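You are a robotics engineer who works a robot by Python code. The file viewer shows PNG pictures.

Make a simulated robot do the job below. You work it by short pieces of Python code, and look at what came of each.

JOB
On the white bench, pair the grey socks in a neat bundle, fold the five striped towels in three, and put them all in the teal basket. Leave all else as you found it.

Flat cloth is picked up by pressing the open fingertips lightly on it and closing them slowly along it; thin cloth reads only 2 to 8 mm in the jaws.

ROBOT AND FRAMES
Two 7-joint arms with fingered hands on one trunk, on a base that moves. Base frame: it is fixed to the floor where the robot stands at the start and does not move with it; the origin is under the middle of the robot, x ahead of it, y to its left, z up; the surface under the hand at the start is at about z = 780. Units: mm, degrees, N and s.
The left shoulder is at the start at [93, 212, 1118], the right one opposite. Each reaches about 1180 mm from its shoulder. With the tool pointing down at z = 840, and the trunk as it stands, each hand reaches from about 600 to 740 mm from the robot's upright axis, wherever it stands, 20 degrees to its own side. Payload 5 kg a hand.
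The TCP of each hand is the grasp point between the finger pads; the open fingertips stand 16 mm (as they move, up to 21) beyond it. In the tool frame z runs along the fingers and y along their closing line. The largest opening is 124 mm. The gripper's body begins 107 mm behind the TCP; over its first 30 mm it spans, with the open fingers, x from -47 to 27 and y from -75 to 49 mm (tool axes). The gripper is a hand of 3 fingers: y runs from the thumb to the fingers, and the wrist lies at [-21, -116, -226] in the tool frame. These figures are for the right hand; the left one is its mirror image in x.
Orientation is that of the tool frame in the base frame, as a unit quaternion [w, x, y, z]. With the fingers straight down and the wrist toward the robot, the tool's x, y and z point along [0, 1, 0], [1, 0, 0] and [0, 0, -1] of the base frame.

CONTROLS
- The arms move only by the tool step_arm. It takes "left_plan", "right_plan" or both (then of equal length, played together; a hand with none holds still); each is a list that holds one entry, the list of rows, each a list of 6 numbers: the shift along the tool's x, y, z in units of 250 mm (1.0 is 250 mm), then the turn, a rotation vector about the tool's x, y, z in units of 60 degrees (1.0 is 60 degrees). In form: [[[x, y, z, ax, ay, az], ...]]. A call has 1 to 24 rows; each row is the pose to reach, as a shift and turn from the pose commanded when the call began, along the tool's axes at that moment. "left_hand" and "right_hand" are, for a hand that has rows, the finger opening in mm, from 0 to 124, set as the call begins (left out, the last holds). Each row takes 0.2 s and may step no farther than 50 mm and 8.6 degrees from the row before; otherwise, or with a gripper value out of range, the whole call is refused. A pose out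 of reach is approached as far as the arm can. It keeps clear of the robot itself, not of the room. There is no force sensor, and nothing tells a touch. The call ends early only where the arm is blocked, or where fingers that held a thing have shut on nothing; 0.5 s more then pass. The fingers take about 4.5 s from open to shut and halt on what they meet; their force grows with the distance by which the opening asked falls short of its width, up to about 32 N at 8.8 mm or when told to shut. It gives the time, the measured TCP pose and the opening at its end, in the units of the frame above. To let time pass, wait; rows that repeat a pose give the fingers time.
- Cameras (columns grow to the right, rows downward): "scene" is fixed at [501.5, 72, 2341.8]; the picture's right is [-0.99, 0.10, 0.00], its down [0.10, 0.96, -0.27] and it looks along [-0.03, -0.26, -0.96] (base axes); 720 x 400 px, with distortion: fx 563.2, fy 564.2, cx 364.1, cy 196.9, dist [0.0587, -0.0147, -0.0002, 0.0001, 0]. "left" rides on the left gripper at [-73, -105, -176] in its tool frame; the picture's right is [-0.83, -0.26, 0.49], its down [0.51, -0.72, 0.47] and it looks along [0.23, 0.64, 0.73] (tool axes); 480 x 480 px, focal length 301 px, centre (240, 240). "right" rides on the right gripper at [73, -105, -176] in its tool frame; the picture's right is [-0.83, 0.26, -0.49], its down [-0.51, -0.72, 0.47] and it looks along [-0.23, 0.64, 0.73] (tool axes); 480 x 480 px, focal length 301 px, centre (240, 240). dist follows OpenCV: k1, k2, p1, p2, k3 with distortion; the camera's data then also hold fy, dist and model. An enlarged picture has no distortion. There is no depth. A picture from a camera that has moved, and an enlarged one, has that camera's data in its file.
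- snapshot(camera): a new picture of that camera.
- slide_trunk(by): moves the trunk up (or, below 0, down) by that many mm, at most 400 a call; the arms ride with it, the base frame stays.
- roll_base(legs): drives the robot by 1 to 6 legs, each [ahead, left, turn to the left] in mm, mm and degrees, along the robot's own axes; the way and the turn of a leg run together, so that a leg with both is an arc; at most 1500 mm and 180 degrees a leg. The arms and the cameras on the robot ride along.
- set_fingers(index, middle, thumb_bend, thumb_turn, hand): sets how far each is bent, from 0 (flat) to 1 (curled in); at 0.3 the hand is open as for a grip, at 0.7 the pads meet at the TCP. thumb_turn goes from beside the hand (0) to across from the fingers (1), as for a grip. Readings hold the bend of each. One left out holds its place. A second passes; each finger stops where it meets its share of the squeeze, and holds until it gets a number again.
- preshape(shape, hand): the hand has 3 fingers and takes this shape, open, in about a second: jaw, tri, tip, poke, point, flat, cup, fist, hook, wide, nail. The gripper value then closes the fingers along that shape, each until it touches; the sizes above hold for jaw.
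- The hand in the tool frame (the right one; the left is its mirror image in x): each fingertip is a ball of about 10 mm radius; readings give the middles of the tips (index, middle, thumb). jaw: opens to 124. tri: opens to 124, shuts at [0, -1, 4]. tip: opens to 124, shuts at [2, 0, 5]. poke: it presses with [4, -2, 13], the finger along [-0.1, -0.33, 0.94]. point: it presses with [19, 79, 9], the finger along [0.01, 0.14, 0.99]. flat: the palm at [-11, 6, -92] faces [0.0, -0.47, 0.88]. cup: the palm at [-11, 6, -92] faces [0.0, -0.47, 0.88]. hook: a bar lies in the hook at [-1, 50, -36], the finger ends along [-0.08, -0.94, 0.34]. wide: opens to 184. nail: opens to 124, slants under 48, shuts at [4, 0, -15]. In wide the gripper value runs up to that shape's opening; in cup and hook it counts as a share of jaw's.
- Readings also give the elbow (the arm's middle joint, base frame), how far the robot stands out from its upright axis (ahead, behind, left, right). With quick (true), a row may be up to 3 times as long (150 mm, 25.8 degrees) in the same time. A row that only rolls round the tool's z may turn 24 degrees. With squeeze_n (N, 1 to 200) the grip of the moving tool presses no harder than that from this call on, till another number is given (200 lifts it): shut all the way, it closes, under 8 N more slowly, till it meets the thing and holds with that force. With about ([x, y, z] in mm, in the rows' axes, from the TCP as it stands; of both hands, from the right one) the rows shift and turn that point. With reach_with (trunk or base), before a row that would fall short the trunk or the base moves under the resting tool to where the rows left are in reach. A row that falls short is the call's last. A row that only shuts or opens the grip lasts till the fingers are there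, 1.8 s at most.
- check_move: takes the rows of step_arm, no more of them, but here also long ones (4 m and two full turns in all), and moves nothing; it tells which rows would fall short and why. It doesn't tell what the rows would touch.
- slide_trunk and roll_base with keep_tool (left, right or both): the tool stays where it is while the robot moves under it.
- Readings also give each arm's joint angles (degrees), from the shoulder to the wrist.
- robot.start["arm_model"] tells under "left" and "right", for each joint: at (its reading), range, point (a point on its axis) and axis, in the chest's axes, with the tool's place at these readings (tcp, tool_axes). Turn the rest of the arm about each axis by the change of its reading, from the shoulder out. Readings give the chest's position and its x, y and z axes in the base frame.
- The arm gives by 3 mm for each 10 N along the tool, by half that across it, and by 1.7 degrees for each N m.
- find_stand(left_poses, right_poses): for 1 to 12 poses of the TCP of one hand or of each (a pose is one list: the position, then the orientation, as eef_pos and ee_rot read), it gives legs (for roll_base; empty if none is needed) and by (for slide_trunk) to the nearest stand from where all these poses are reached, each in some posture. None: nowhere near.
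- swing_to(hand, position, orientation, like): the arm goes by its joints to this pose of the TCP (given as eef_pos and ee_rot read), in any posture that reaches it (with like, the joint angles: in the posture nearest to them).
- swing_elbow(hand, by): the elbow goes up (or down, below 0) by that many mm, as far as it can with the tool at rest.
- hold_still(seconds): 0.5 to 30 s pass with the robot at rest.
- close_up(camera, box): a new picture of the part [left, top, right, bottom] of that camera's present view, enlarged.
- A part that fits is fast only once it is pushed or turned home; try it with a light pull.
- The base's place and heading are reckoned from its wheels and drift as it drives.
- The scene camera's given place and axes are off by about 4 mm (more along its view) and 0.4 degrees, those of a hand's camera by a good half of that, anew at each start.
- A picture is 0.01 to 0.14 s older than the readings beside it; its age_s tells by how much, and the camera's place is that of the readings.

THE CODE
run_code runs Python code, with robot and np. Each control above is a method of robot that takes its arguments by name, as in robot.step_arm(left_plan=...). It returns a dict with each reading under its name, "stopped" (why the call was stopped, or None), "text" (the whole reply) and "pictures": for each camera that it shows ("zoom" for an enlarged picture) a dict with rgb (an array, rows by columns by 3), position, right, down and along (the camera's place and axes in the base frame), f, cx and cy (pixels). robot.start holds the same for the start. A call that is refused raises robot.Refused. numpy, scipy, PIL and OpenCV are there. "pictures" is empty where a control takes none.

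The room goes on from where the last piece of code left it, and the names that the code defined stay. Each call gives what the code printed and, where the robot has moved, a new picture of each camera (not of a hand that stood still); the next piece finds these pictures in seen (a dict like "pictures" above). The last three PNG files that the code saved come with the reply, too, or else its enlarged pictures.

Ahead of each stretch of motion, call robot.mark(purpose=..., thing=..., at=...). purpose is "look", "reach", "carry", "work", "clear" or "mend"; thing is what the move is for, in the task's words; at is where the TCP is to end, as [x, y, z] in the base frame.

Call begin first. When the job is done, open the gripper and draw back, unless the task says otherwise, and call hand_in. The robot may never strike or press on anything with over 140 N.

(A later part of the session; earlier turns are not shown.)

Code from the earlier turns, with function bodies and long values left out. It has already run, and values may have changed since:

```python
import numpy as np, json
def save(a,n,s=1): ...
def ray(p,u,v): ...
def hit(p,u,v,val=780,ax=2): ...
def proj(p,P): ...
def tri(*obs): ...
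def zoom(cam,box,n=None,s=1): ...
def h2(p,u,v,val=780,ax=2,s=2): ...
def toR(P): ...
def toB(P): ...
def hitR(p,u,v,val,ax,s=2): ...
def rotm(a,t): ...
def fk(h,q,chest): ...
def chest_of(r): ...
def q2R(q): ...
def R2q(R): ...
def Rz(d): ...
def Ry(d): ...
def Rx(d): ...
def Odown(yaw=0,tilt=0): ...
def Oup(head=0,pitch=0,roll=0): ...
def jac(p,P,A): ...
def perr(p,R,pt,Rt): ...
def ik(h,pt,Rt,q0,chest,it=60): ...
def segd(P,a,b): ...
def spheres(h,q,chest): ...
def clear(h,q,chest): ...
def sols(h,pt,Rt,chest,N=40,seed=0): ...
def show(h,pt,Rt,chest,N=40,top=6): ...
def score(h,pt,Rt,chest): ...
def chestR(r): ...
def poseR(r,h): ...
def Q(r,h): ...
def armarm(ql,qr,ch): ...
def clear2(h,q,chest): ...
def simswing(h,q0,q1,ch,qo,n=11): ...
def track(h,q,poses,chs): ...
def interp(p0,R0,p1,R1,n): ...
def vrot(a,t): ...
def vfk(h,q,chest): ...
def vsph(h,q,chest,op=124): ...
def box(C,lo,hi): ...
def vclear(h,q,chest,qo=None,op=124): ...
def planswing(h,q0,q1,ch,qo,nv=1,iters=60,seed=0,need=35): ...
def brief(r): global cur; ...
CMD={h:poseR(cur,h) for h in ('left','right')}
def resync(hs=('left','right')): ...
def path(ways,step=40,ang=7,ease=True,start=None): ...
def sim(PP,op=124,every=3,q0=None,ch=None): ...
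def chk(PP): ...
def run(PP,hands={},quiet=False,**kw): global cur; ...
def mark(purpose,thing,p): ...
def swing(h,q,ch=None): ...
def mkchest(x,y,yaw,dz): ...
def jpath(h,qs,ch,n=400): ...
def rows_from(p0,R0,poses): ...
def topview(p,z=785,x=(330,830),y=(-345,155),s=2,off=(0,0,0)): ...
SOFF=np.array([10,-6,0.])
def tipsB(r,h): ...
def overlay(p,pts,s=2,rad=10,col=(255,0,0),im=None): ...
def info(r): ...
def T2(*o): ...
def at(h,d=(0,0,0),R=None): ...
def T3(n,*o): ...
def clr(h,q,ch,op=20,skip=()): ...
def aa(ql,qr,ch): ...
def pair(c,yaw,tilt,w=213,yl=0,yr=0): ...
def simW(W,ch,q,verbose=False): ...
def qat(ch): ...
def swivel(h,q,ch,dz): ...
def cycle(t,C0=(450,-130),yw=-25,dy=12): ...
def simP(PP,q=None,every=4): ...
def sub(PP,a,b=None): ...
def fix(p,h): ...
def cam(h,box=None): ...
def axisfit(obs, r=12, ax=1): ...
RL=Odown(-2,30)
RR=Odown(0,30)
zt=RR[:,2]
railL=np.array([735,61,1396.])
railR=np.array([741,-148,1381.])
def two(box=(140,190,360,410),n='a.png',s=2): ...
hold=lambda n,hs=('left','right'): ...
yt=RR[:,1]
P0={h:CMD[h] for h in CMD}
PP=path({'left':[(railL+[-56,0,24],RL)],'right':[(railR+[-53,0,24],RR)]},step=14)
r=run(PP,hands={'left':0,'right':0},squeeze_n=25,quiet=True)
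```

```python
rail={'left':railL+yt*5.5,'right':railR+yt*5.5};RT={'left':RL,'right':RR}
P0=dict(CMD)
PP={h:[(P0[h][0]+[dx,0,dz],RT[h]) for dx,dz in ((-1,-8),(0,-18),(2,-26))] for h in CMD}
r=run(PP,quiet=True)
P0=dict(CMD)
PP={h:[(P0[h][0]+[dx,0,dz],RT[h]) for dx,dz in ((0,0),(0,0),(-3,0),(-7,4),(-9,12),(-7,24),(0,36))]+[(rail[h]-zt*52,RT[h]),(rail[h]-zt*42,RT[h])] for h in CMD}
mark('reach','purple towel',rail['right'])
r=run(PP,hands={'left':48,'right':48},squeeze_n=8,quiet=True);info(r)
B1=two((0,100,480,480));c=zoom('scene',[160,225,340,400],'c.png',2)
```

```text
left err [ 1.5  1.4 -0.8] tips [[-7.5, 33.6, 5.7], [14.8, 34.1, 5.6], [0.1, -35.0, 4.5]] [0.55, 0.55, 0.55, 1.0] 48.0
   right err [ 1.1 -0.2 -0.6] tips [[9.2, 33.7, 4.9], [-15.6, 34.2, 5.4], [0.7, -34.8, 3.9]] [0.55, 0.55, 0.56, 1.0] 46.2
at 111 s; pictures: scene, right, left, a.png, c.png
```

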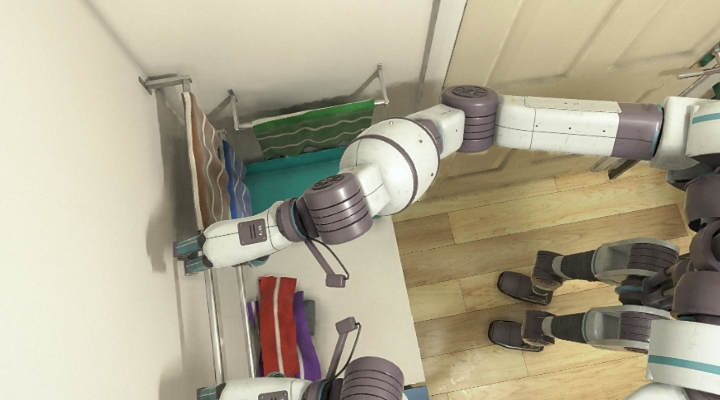

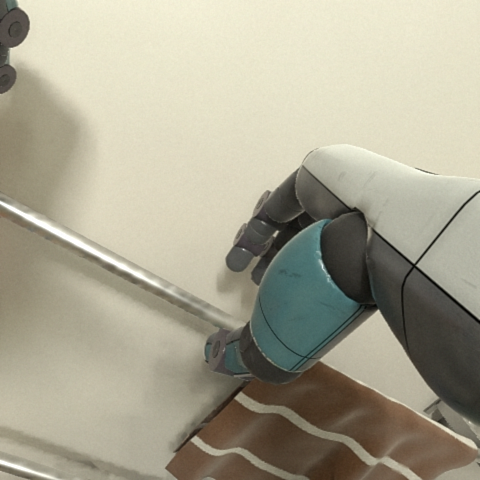

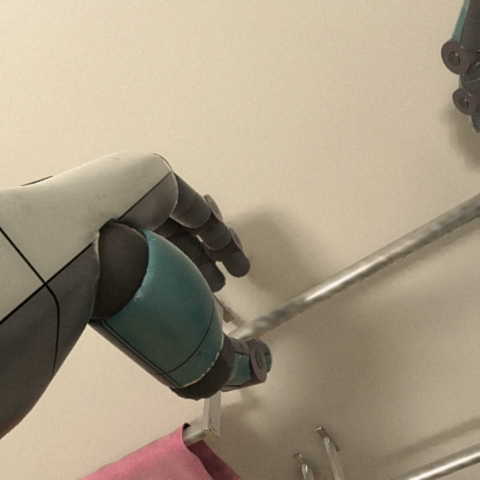

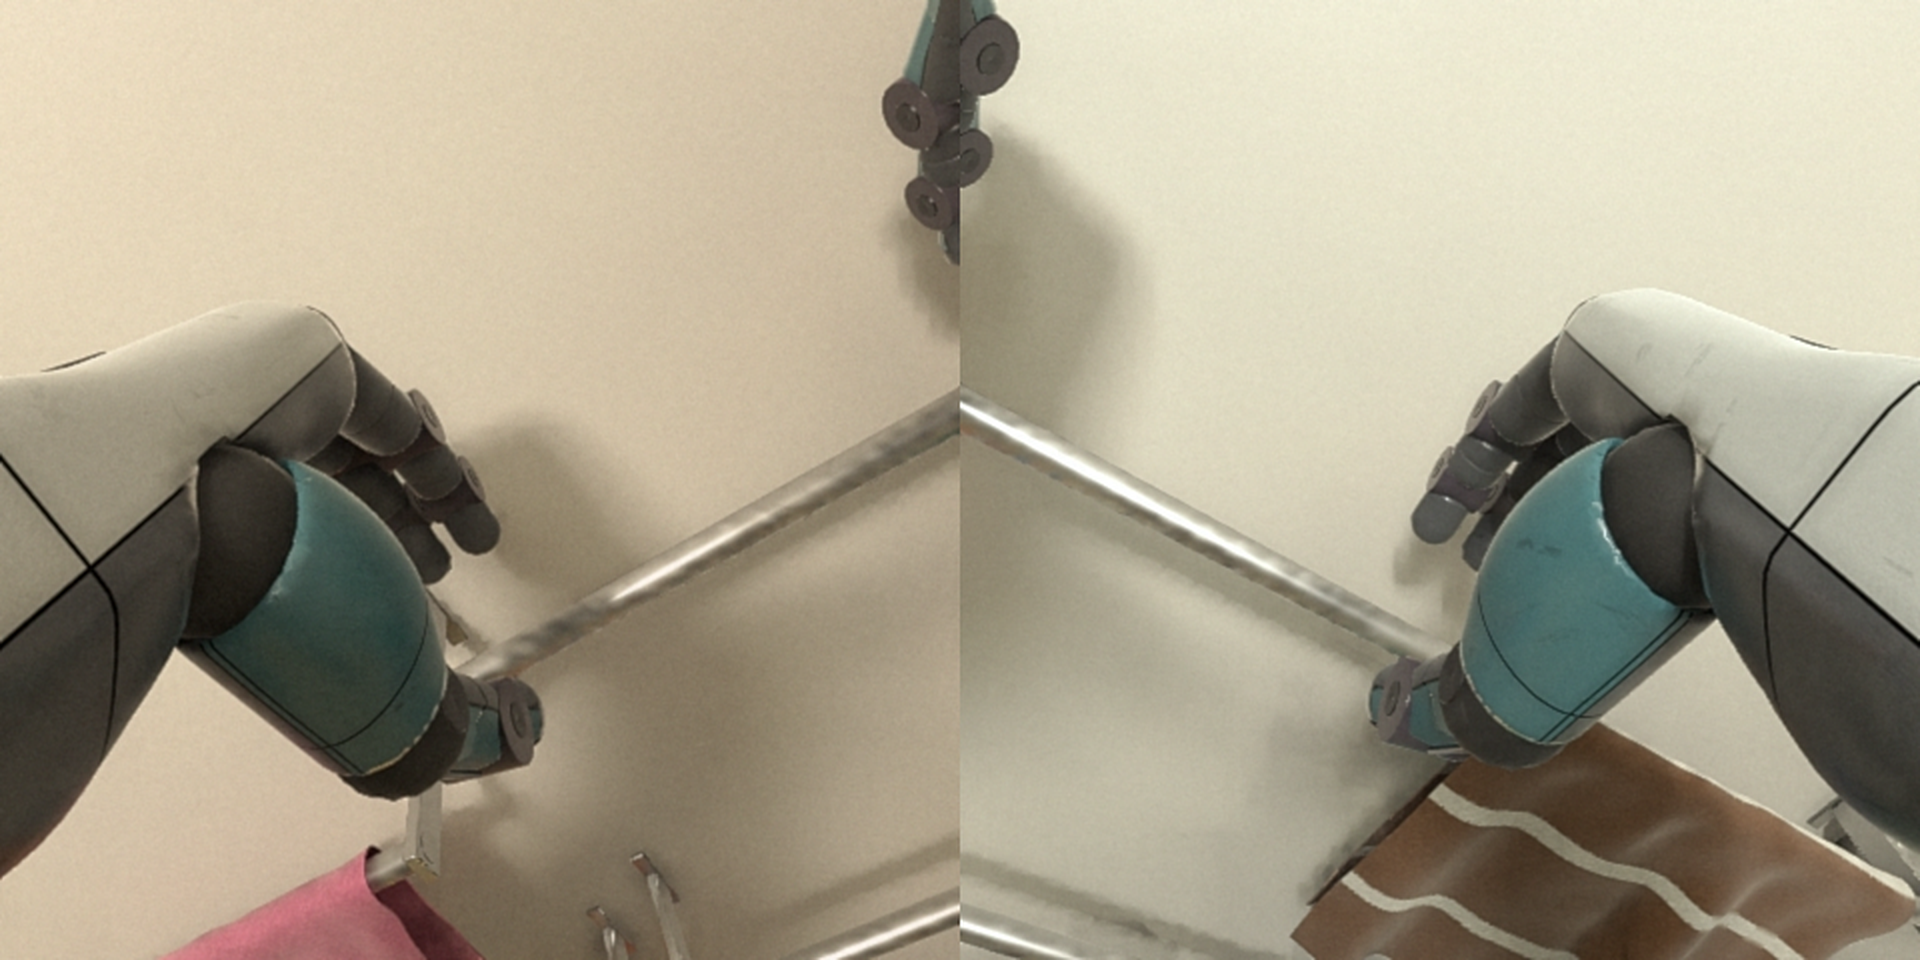

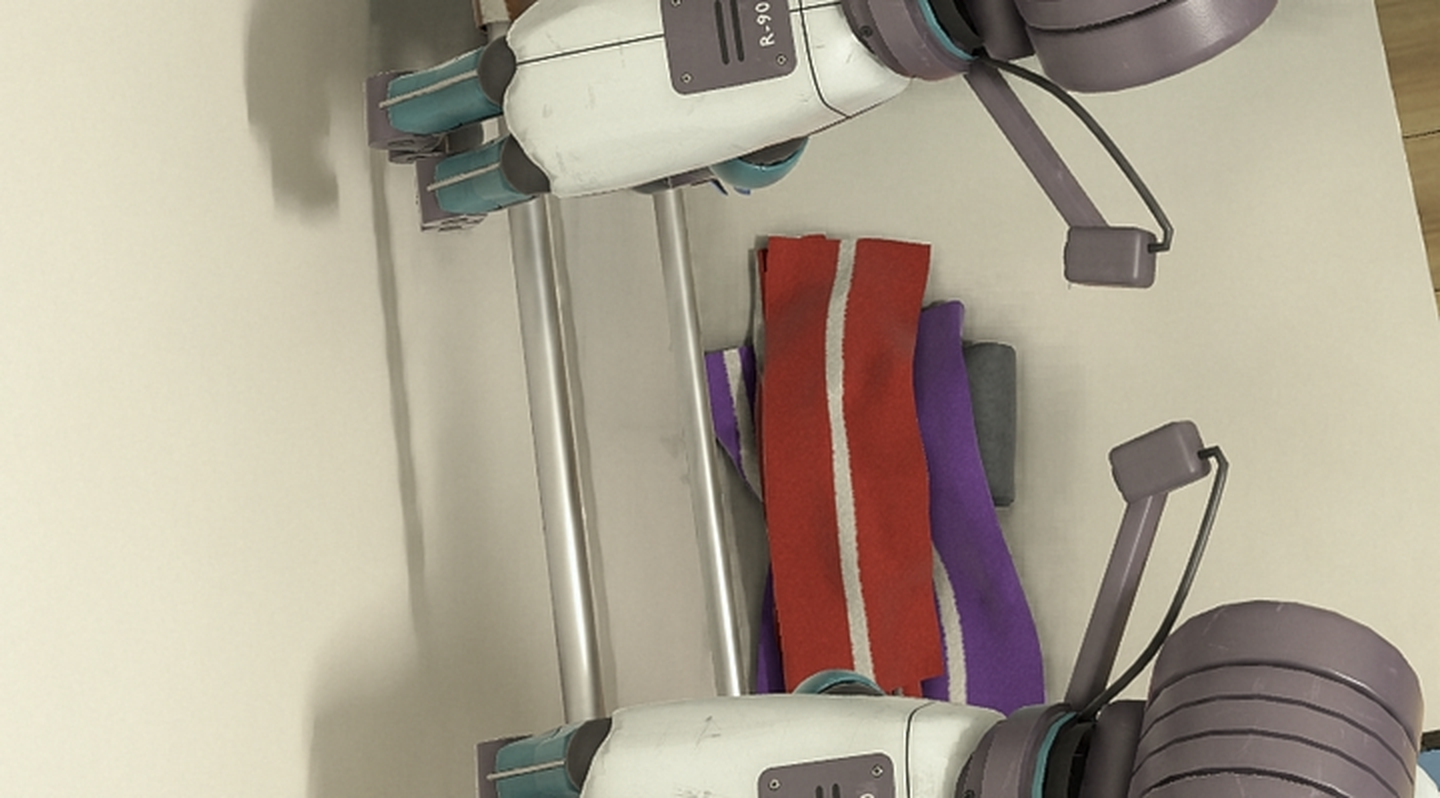

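```python
c=zoom('scene',[225,265,345,385],'c.png',2)
save(topview(c,815,s=3,x=(590,820),y=(-220,130),off=SOFF),'tv.png')
```

```text
at 111 s; pictures: c.png, tv.png
```

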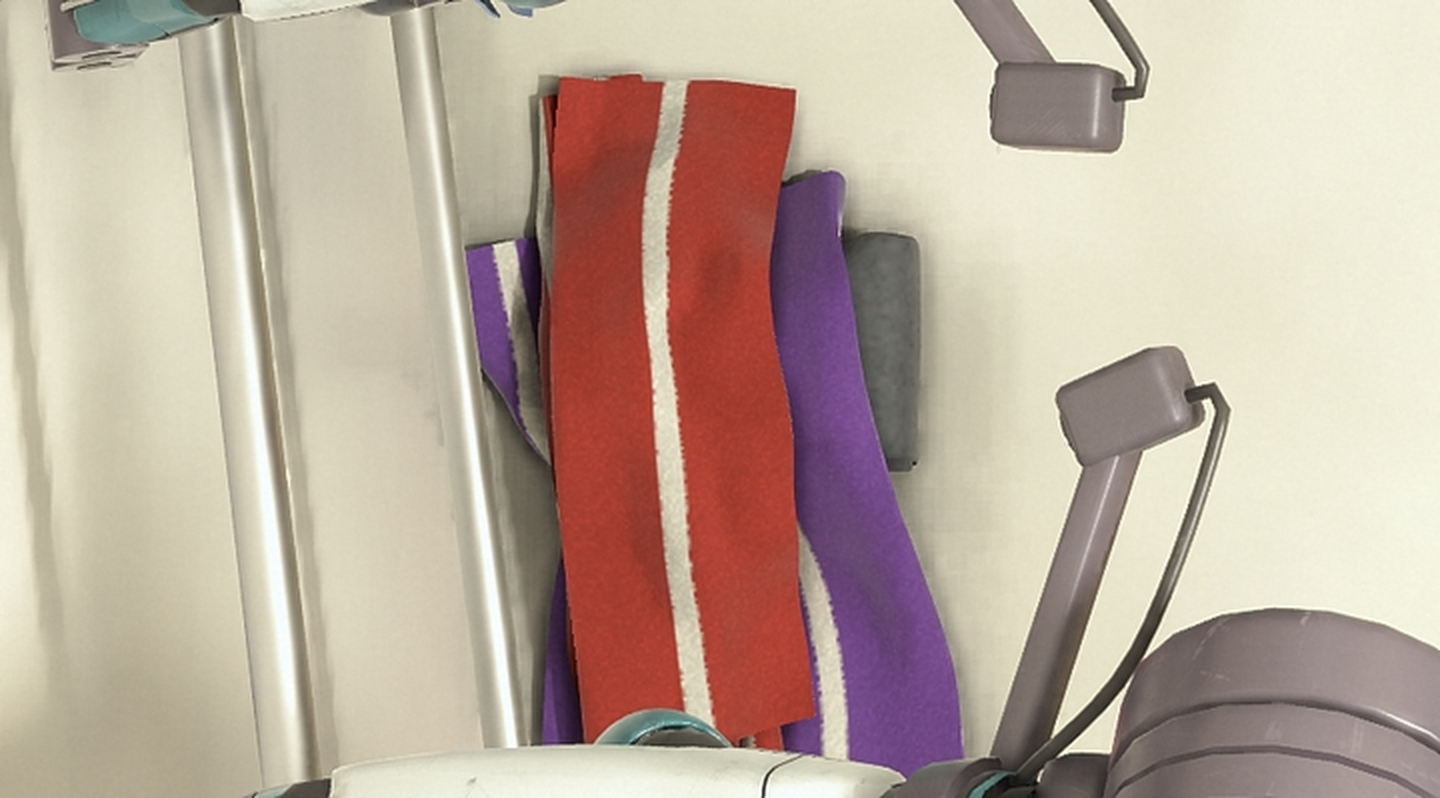

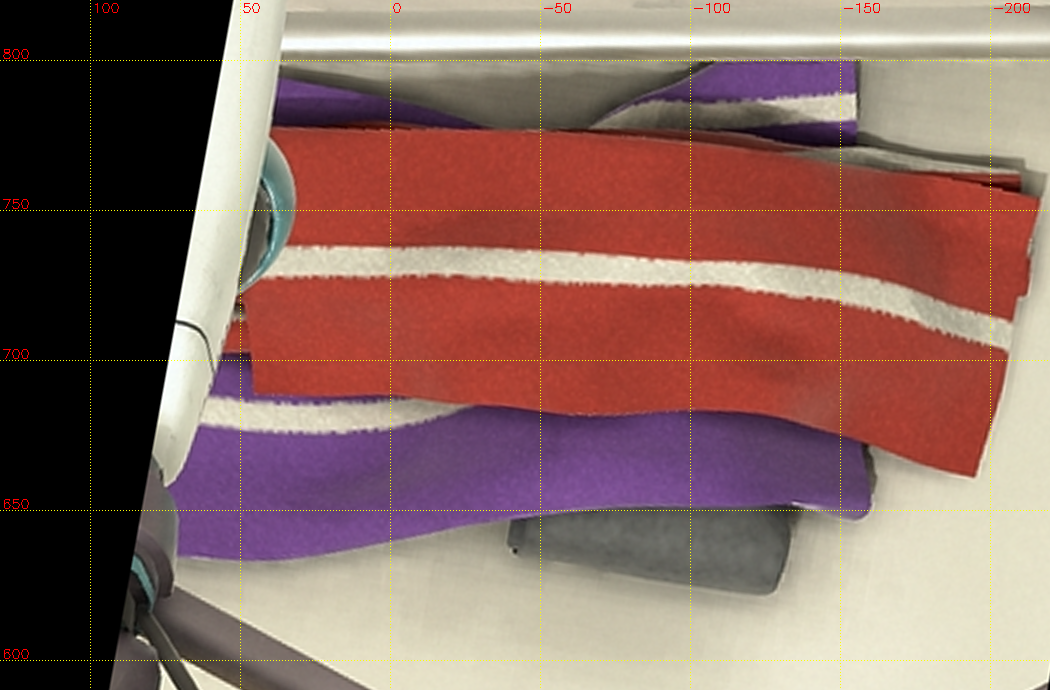

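```python
mark('mend','red towel',(660,-175,890))
PP=path({'left':[((650,55,1400),Odown(-4,28)),((620,40,1150),Odown(-6,20)),((665,28,905),Odown(-6,15))],
         'right':[((650,-155,1390),Odown(-2,28)),((610,-172,1140),Odown(-5,20)),((645,-180,895),Odown(-6,15))]},step=45)
simP(PP)
r=run(sub(PP,0,len(PP['left'])-4),hands={'left':36,'right':36},squeeze_n=25,quiet=True)
A1={h:cam(h) for h in CMD}
r=run(sub(PP,len(PP['left'])-4))
A2={h:cam(h) for h in CMD}
save(np.hstack([A1['left']['rgb'],A1['right']['rgb']]),'a.png',2);save(np.hstack([A2['left']['rgb'],A2['right']['rgb']]),'b.png',2);c=zoom('scene',[225,255,355,400],'c.png',2)
```

```text
sim n 16 e 0 clear (27, 'frame', 'elbow', 'r', 6) lim (15, 'l', 6, 2) arms (20, 'cam', 'cam', 14) |q6|min 58
    [ 26  46 -28 106   8 -65  56] [ 52   8 -59  81   7 -58  45] Relb [  84. -391. 1043.]
t 116.0 stopped: None | base [-129.4, -28.3, -20.1] trunk [-558.0, 5.0]
  left pR [665.   28.3 904.9] z [0.26, -0.03, -0.97] y [0.96, -0.1, 0.26] open 35.0 q [ 26  46 -29 106   8 -65  57] elb [ 227.  416. 1059.]
  right pR [ 645.3 -179.9  895.3] z [0.25, -0.03, -0.97] y [0.96, -0.1, 0.26] open 35.2 q [ 52   8 -60  81   7 -58  45] elb [  85. -393. 1044.]
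at 116 s; pictures: scene, right, left, a.png, b.png, c.png
```

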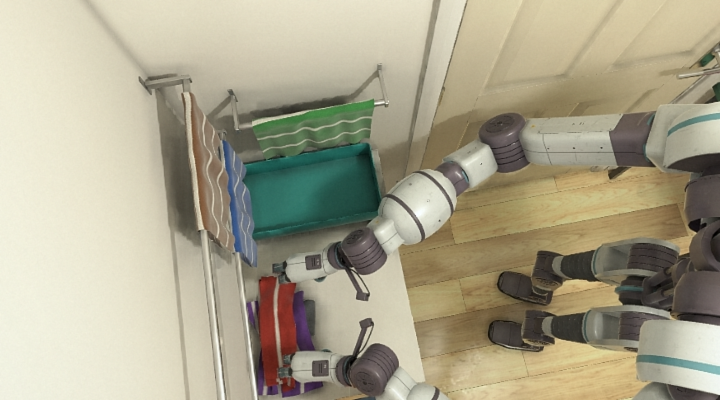

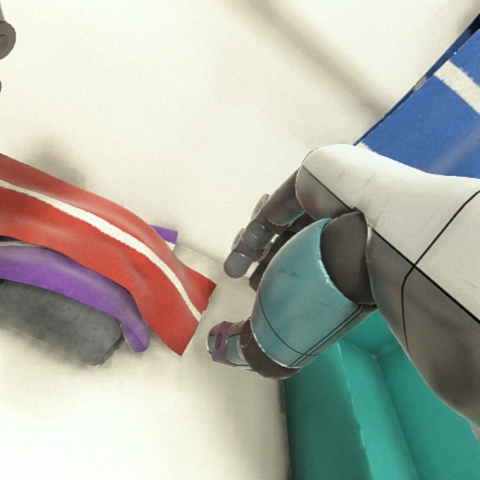

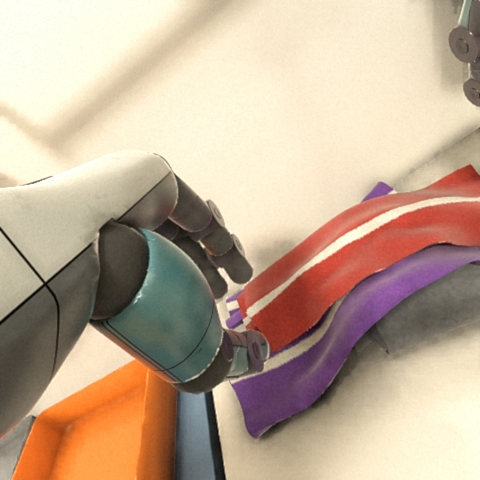

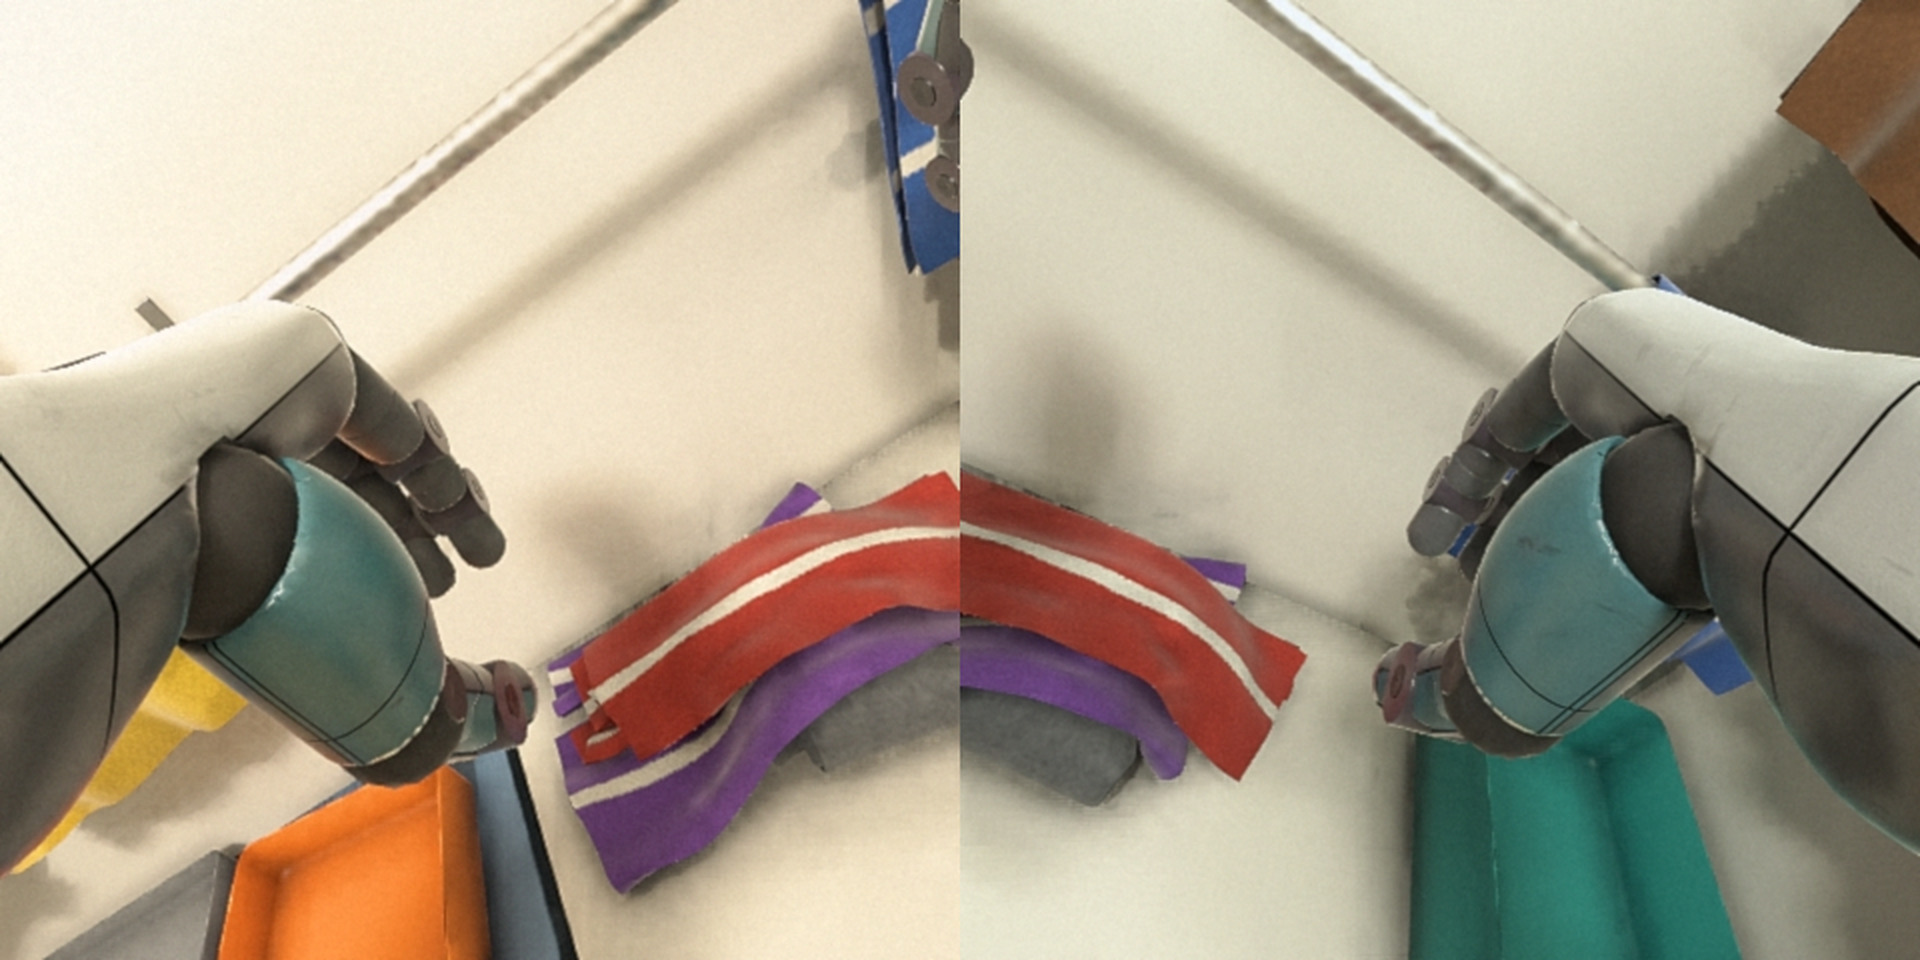

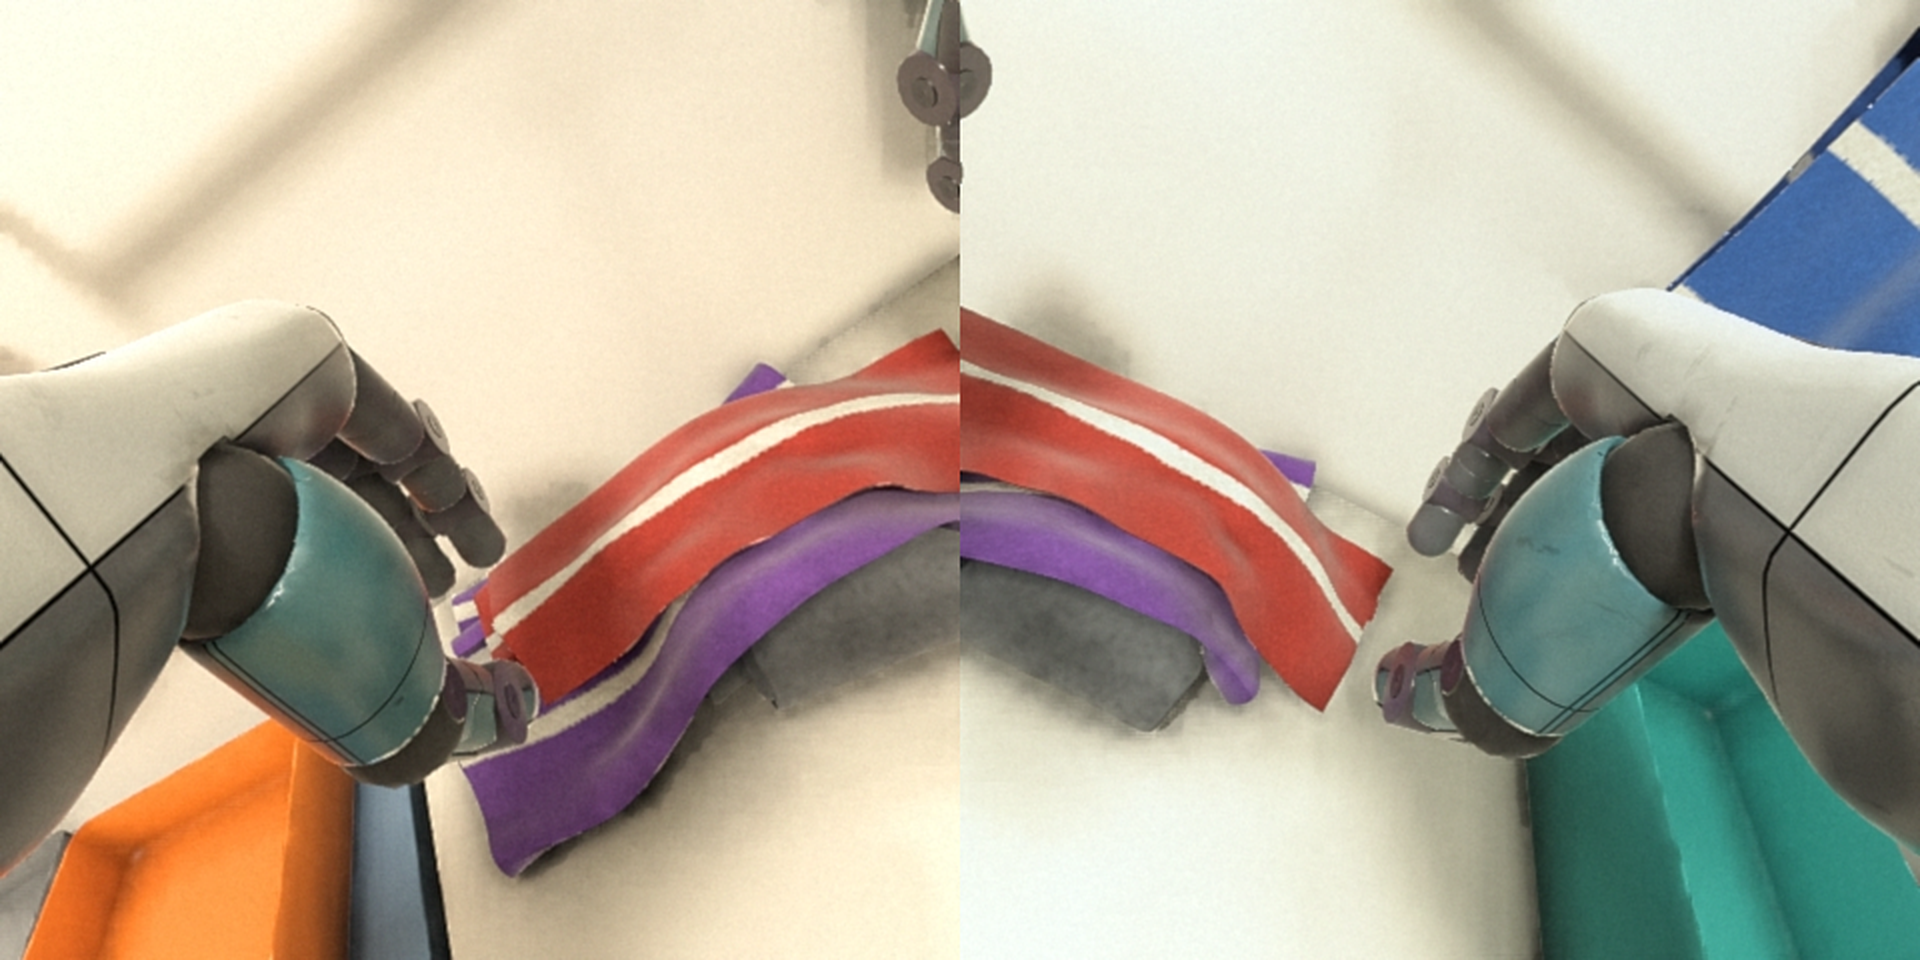

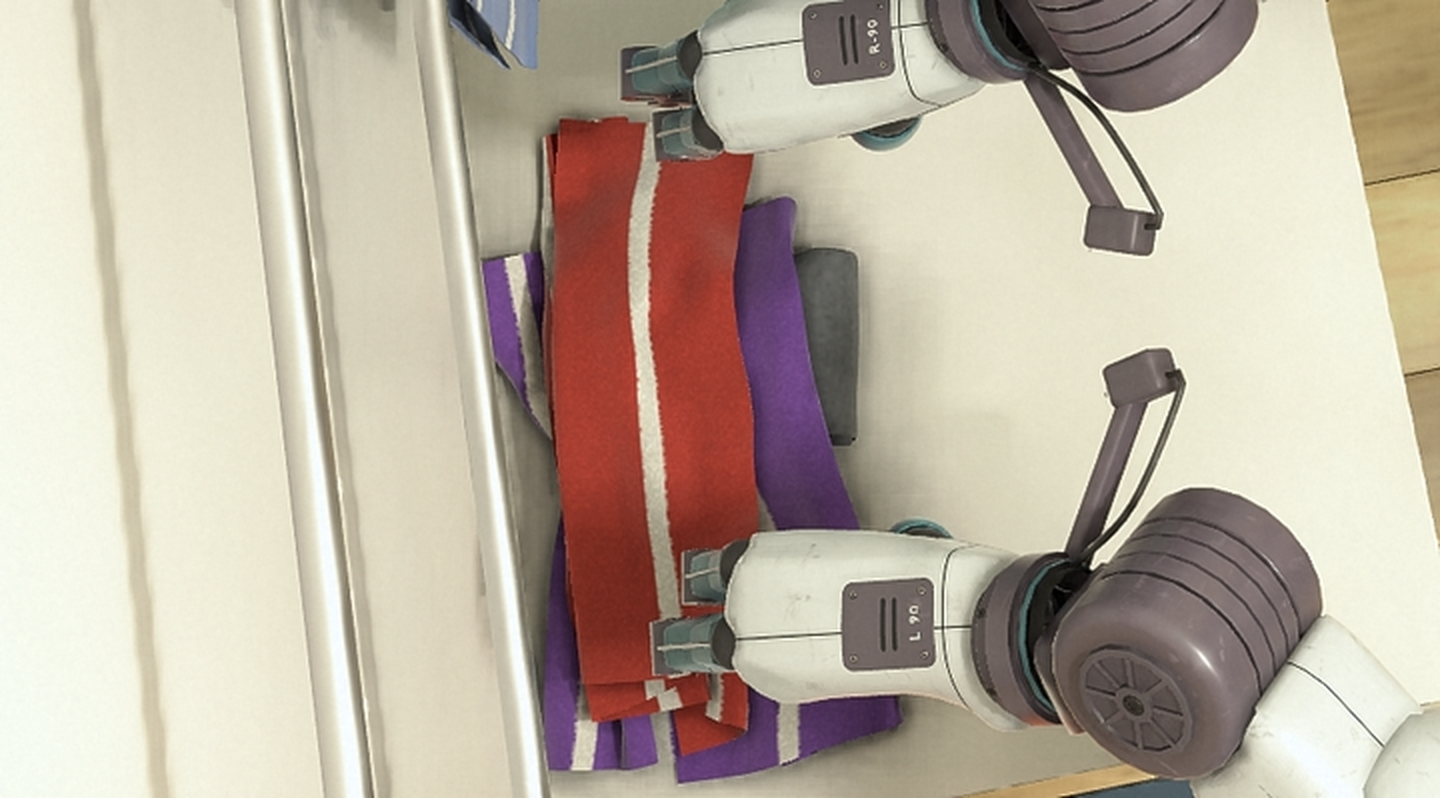

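```python
c1=c
cs=zoom('scene',[225,265,345,385])
T3('Rcorner',(A1['right'],280,781),(A2['right'],363,712));T3('Rcorner s',(A2['right'],363,712),(cs,796,90))
T3('Rstripe',(A1['right'],315,714),(A2['right'],399,636));T3('Rstripe s',(A2['right'],399,636),(cs,676,81))
T3('Lcorner',(A1['left'],641,761),(A2['left'],542,706));T3('Lcorner s',(A1['left'],641,761),(cs,814,718))
T3('Lstripe',(A1['left'],600,699),(A2['left'],500,626));T3('Lstripe s',(A2['left'],500,626),(c1,672,683))
T3('purple near L',(A1['left'],627,893),(A2['left'],514,877));T3('purple near L s',(A2['left'],514,877),(c1,900,722))
T3('sock corner',(A1['left'],829,772),(A2['left'],778,709));T3('sock corner',(A1['right'],140,806),(A2['right'],196,731))
a=cam('left',[220,270,380,430]);b=cam('right',[100,240,260,400]);save(np.hstack([a['rgb'],b['rgb']]),'a.png',2)
save(np.hstack([topview(A1['left'],815,s=3,x=(610,800),y=(-60,120)),topview(A2['right'],790,s=3,x=(610,800),y=(-250,-70))]),'tv.png',1.5)
```

```text
Rcorner        [ 657.  -188.2  782.4] [0.0, 0.0]
Rcorner s      [ 654.9 -190.4  784. ] [2.9, 2.9]
Rstripe        [ 704.3 -198.5  784.3] [0.4, 0.4]
Rstripe s      [ 703.1 -202.2  784.2] [3.5, 3.5]
Lcorner        [679.6  45.6 818.8] [0.2, 0.2]
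Lcorner s      [680.5  49.1 815.6] [3.3, 3.3]
Lstripe        [723.4  49.8 830. ] [1.1, 1.1]
Lstripe s      [726.8  54.5 825.4] [4.3, 4.3]
purple near L  [628.8  86.9 802.9] [0.1, 0.1]
purple near L s [629.2  92.7 796. ] [3.8, 3.8]
sock corner    [622.7 -38.6 827.4] [0.6, 0.6]
sock corner    [ 611.7 -118.   811.2] [0.3, 0.3]
at 116 s; pictures: a.png, tv.png
```

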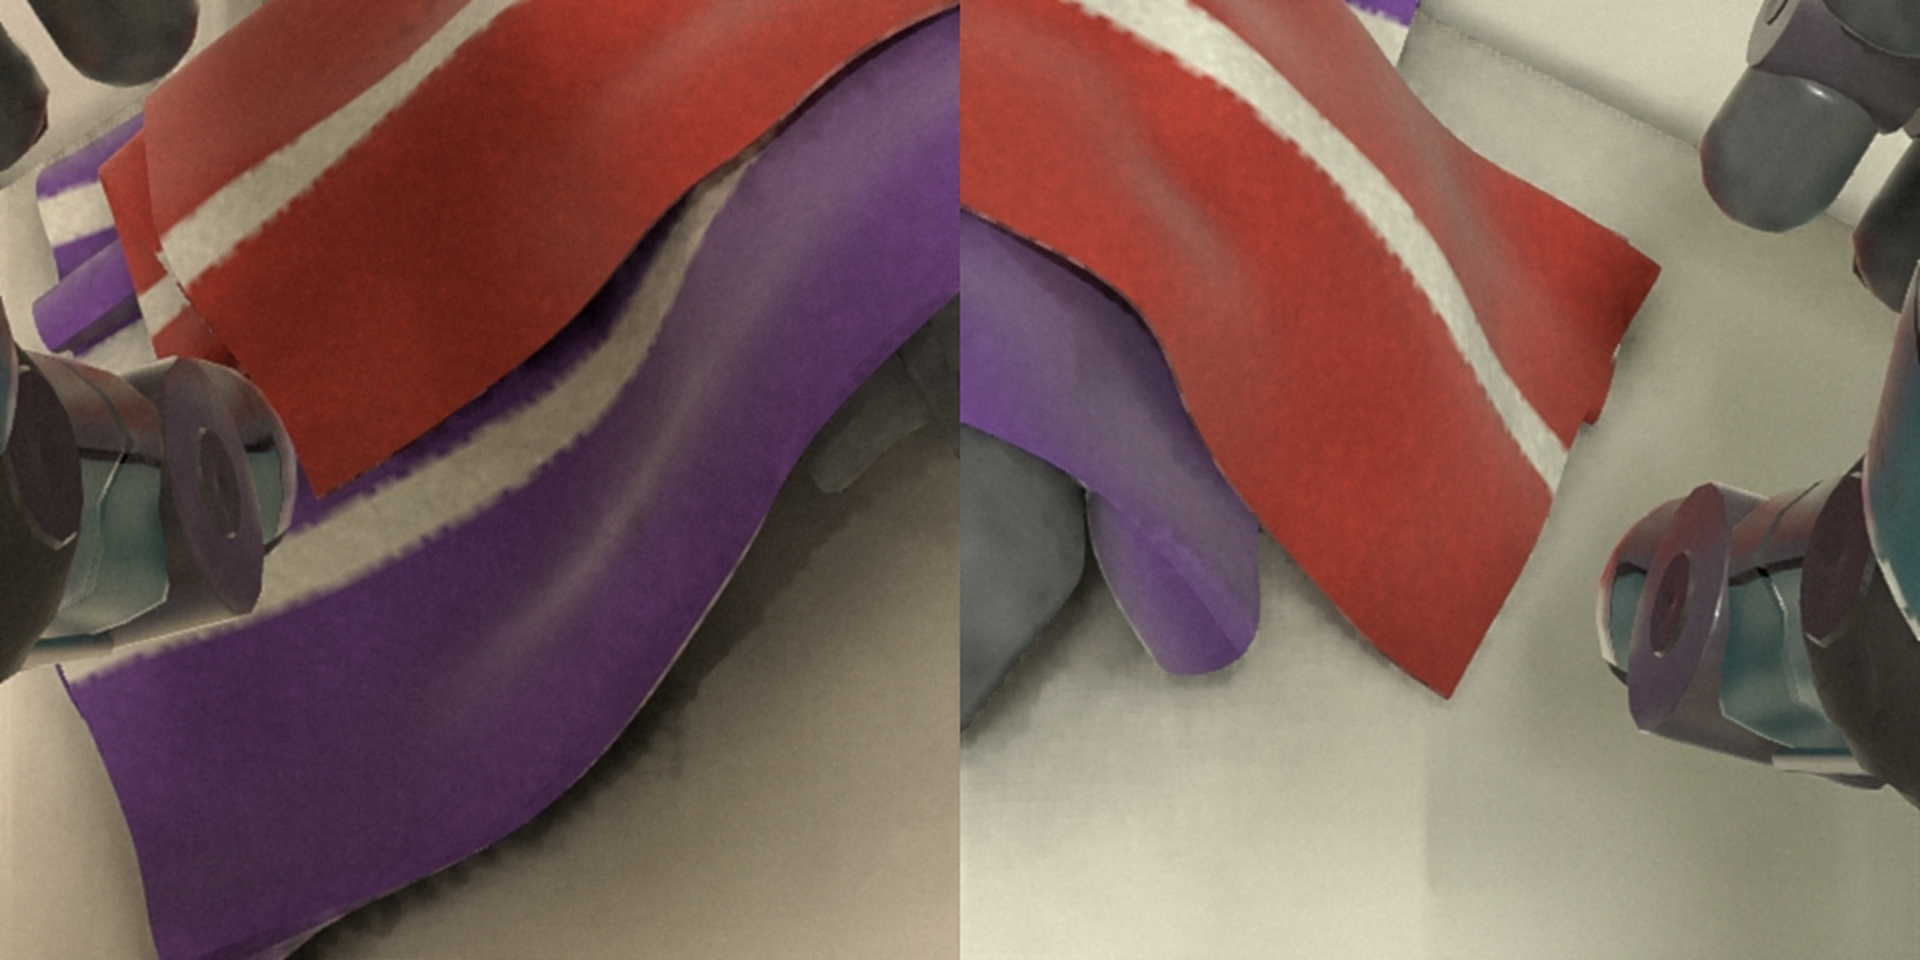

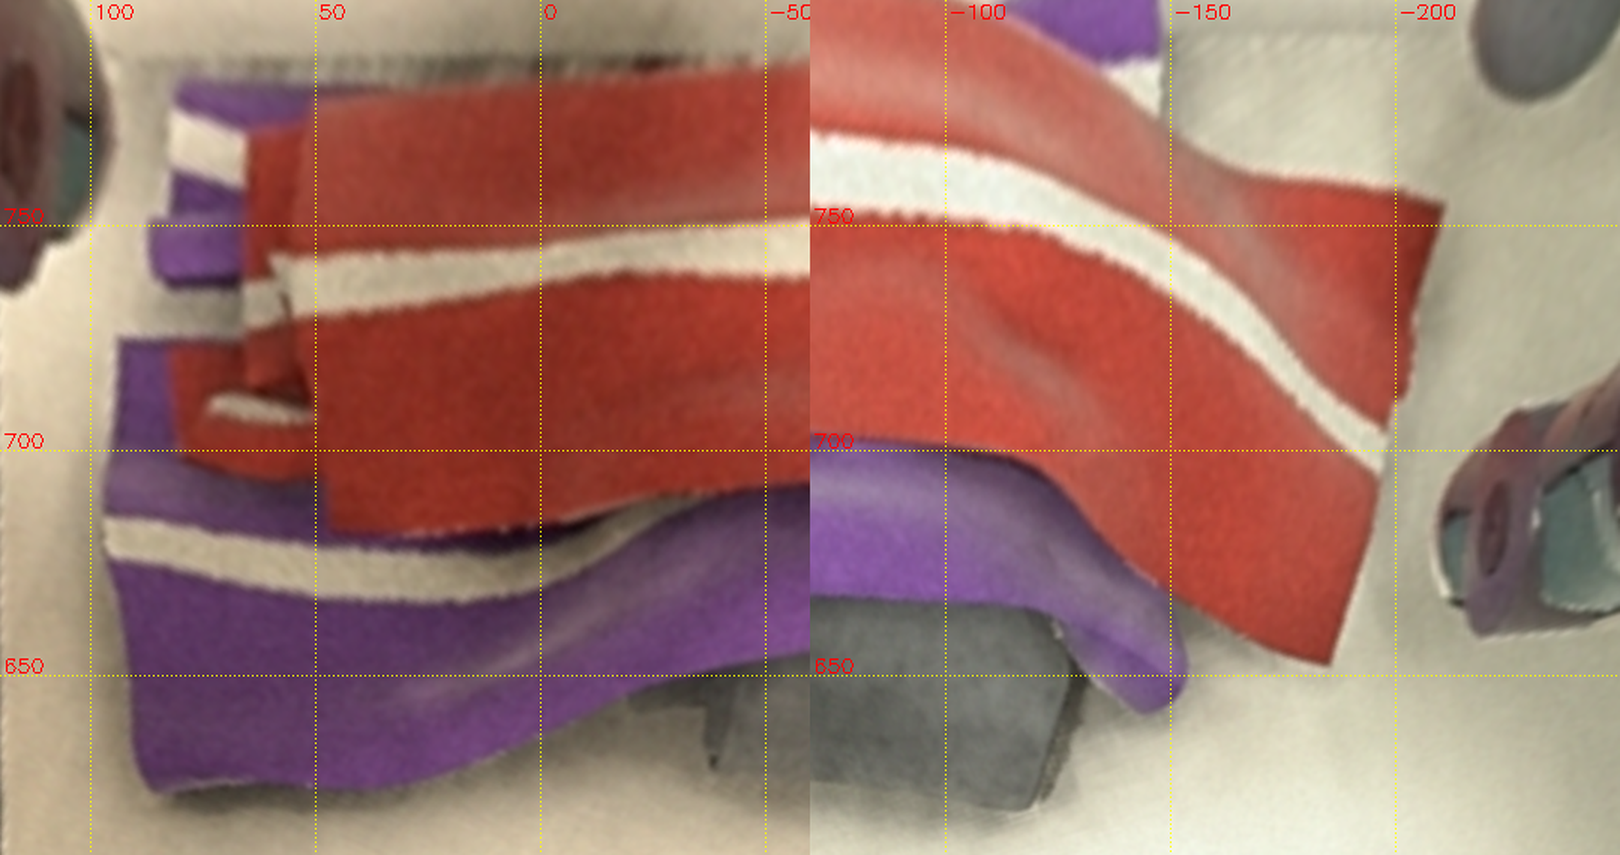

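```python
RL=Odown(0,13);RR=Odown(-10,4)
pl=np.array([710,29,834.]);pr=np.array([688,-181,790.])
mark('mend','red towel',pr)
PP=path({'left':[(pl+[-4,0,35],RL),(pl+[0,0,8],RL),(pl,RL)],'right':[(pr+[-8,-2,55],RR),(pr+[0,0,10],RR),(pr,RR)]},step=16)
simP(PP)
r=run(PP,hands={'left':40},quiet=True);info(r)
two((120,190,380,450));
```

```text
sim n 10 e 0 clear (44, 'bench', 'kn', 'r', 9) lim (21, 'r', 2, 7) arms (5, 'cam', 'cam', 4) |q6|min 52
    [ 29  40 -30  92   3 -62  59] [ 56  -2 -60  54  13 -52  42] Relb [ 140. -321. 1068.]
   left err [-1.3  1.2 -0.8] tips [[-8.2, 30.0, 3.9], [14.6, 29.6, 5.1], [-0.7, -30.8, 3.5]] [0.57, 0.57, 0.57, 1.0] 39.2
   right err [0.4 0.4 4.3] tips [[8.9, 27.0, 5.0], [-15.5, 27.7, 4.9], [0.5, -29.4, 4.1]] [0.59, 0.58, 0.59, 1.0] 35.9
at 118 s; pictures: scene, right, left, a.png
```

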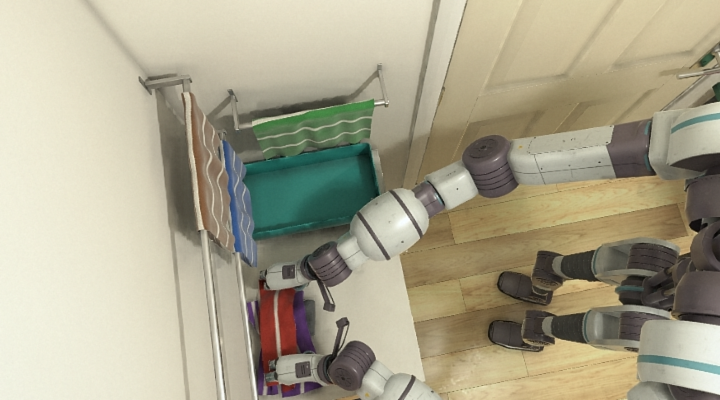

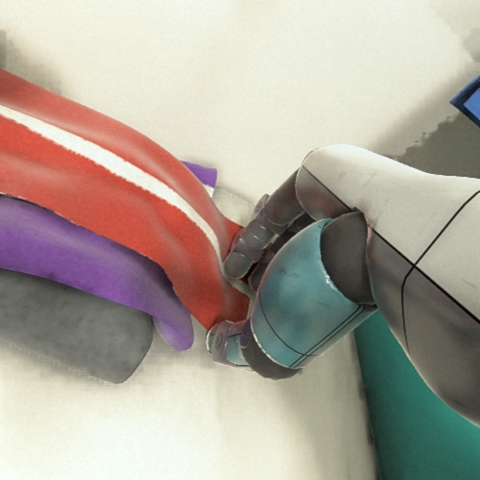

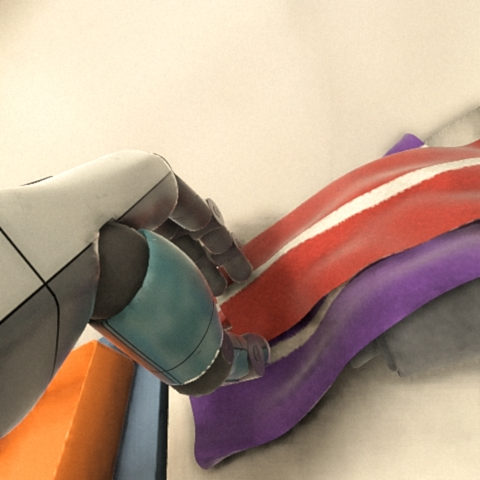

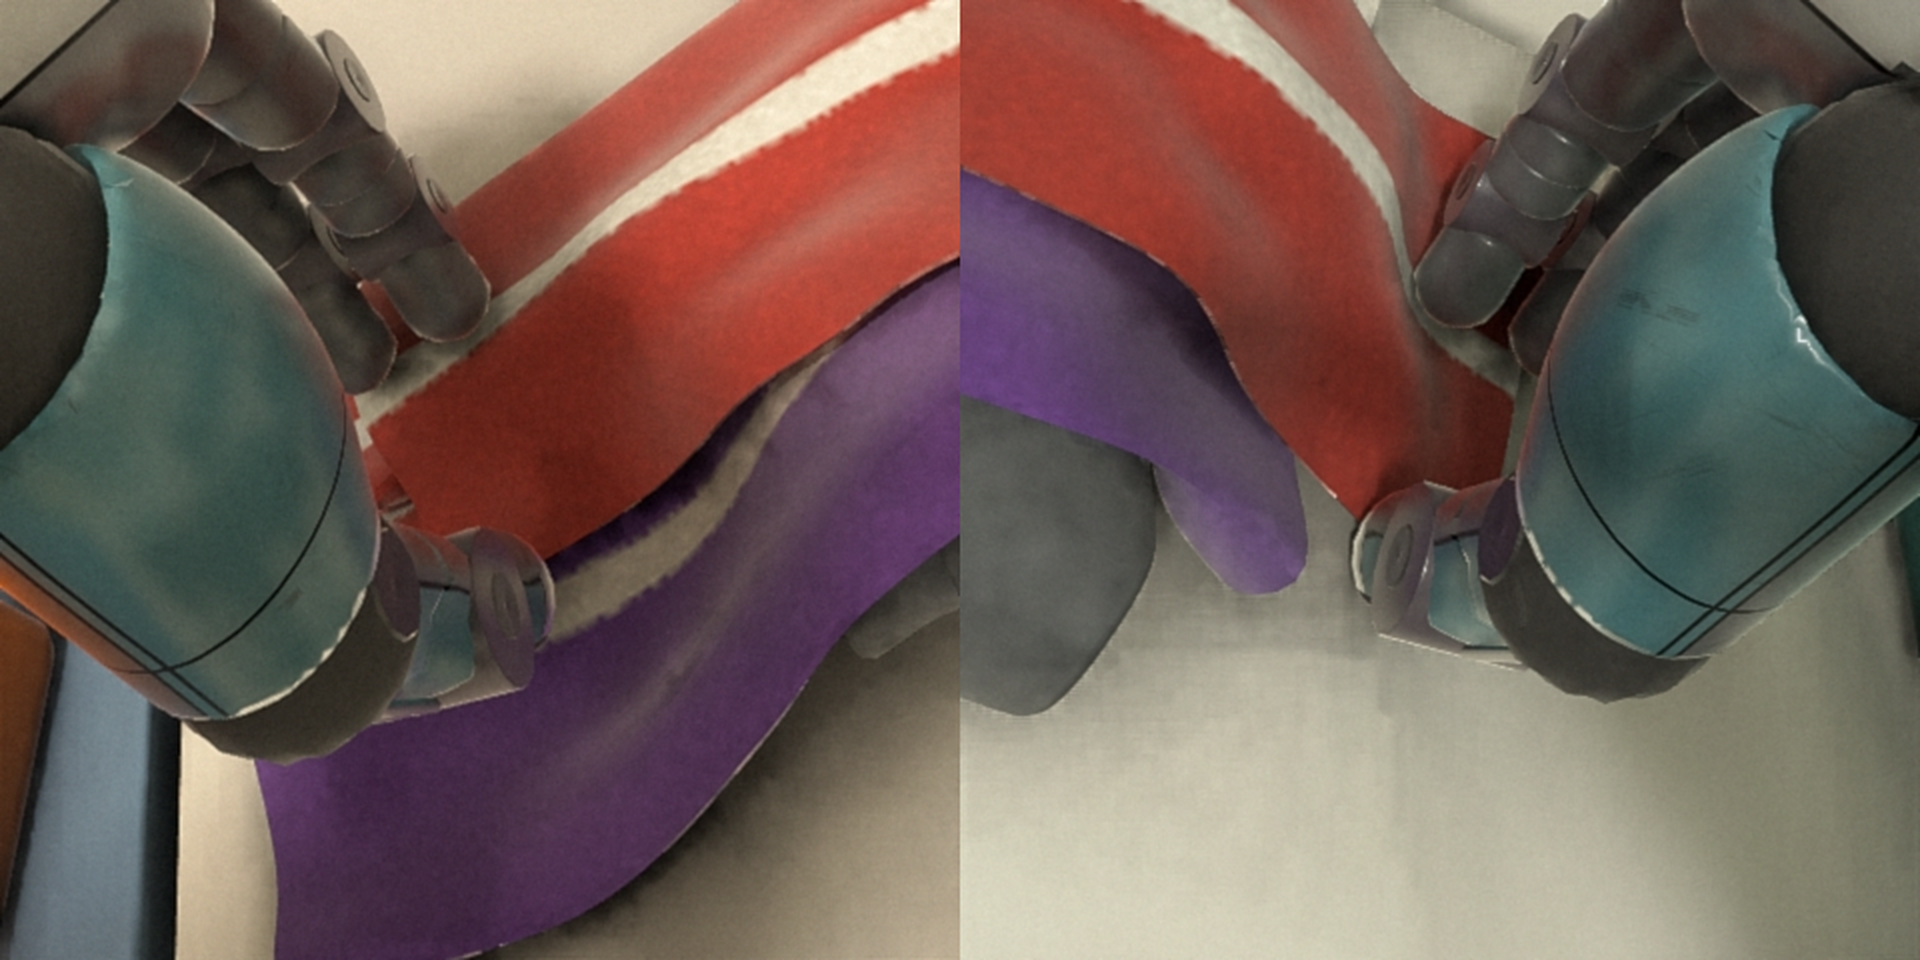

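```python
pl=CMD['left'][0]+[1,0,-6];pr=CMD['right'][0]+[0,0,1.5]
ts=np.minimum(np.arange(1,10)/7.5,1)
r=run({'left':[(pl,RL)],'right':[(pr,RR)]},quiet=True);info(r)
PP={'left':[(pl-RL[:,1]*20*t,RL) for t in ts],'right':[(pr-RR[:,1]*18*t,RR) for t in ts]}
r=run(PP,hands={'left':0,'right':0},quiet=True);info(r)
two((120,190,380,450));
P0=dict(CMD)
r=run({h:[(P0[h][0]+[dx,0,dz],P0[h][1]) for dx,dz in ((-1,8),(-3,20),(-6,36))] for h in CMD},quiet=True);info(r)
two((100,190,390,480),'b.png');
```

```text
left err [-0.2  0.2 -0.1] tips [[-8.2, 30.0, 3.9], [14.6, 29.6, 5.1], [-0.7, -30.8, 3.5]] [0.57, 0.57, 0.57, 1.0] 39.2
   right err [0.9 0.6 2.8] tips [[8.9, 27.0, 5.0], [-15.5, 27.7, 4.9], [0.5, -29.4, 4.1]] [0.59, 0.58, 0.58, 1.0] 36.5
   left err [-0.1  0.4  0.4] tips [[-9.5, 5.1, 6.5], [14.9, 1.9, 4.6], [-0.3, -8.7, 4.6]] [0.7, 0.71, 0.7, 1.0] 0.0
   right err [1.  0.8 3.6] tips [[5.4, 7.8, 6.4], [-15.3, 0.9, 4.6], [-0.8, -9.8, 4.2]] [0.68, 0.71, 0.7, 1.0] 0.0
   left err [-0.6  0.4  0.2] tips [[-10.6, 6.9, 4.3], [15.0, 4.7, 4.6], [0.7, -7.4, 3.3]] [0.7, 0.71, 0.7, 1.0] 0.0
   right err [-0.3 -0.3 -0.1] tips [[10.3, 8.2, 6.2], [-15.8, 0.4, 3.8], [0.7, -10.1, 5.0]] [0.68, 0.72, 0.7, 1.0] 0.0
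at 125 s; pictures: scene, right, left, a.png, b.png
```

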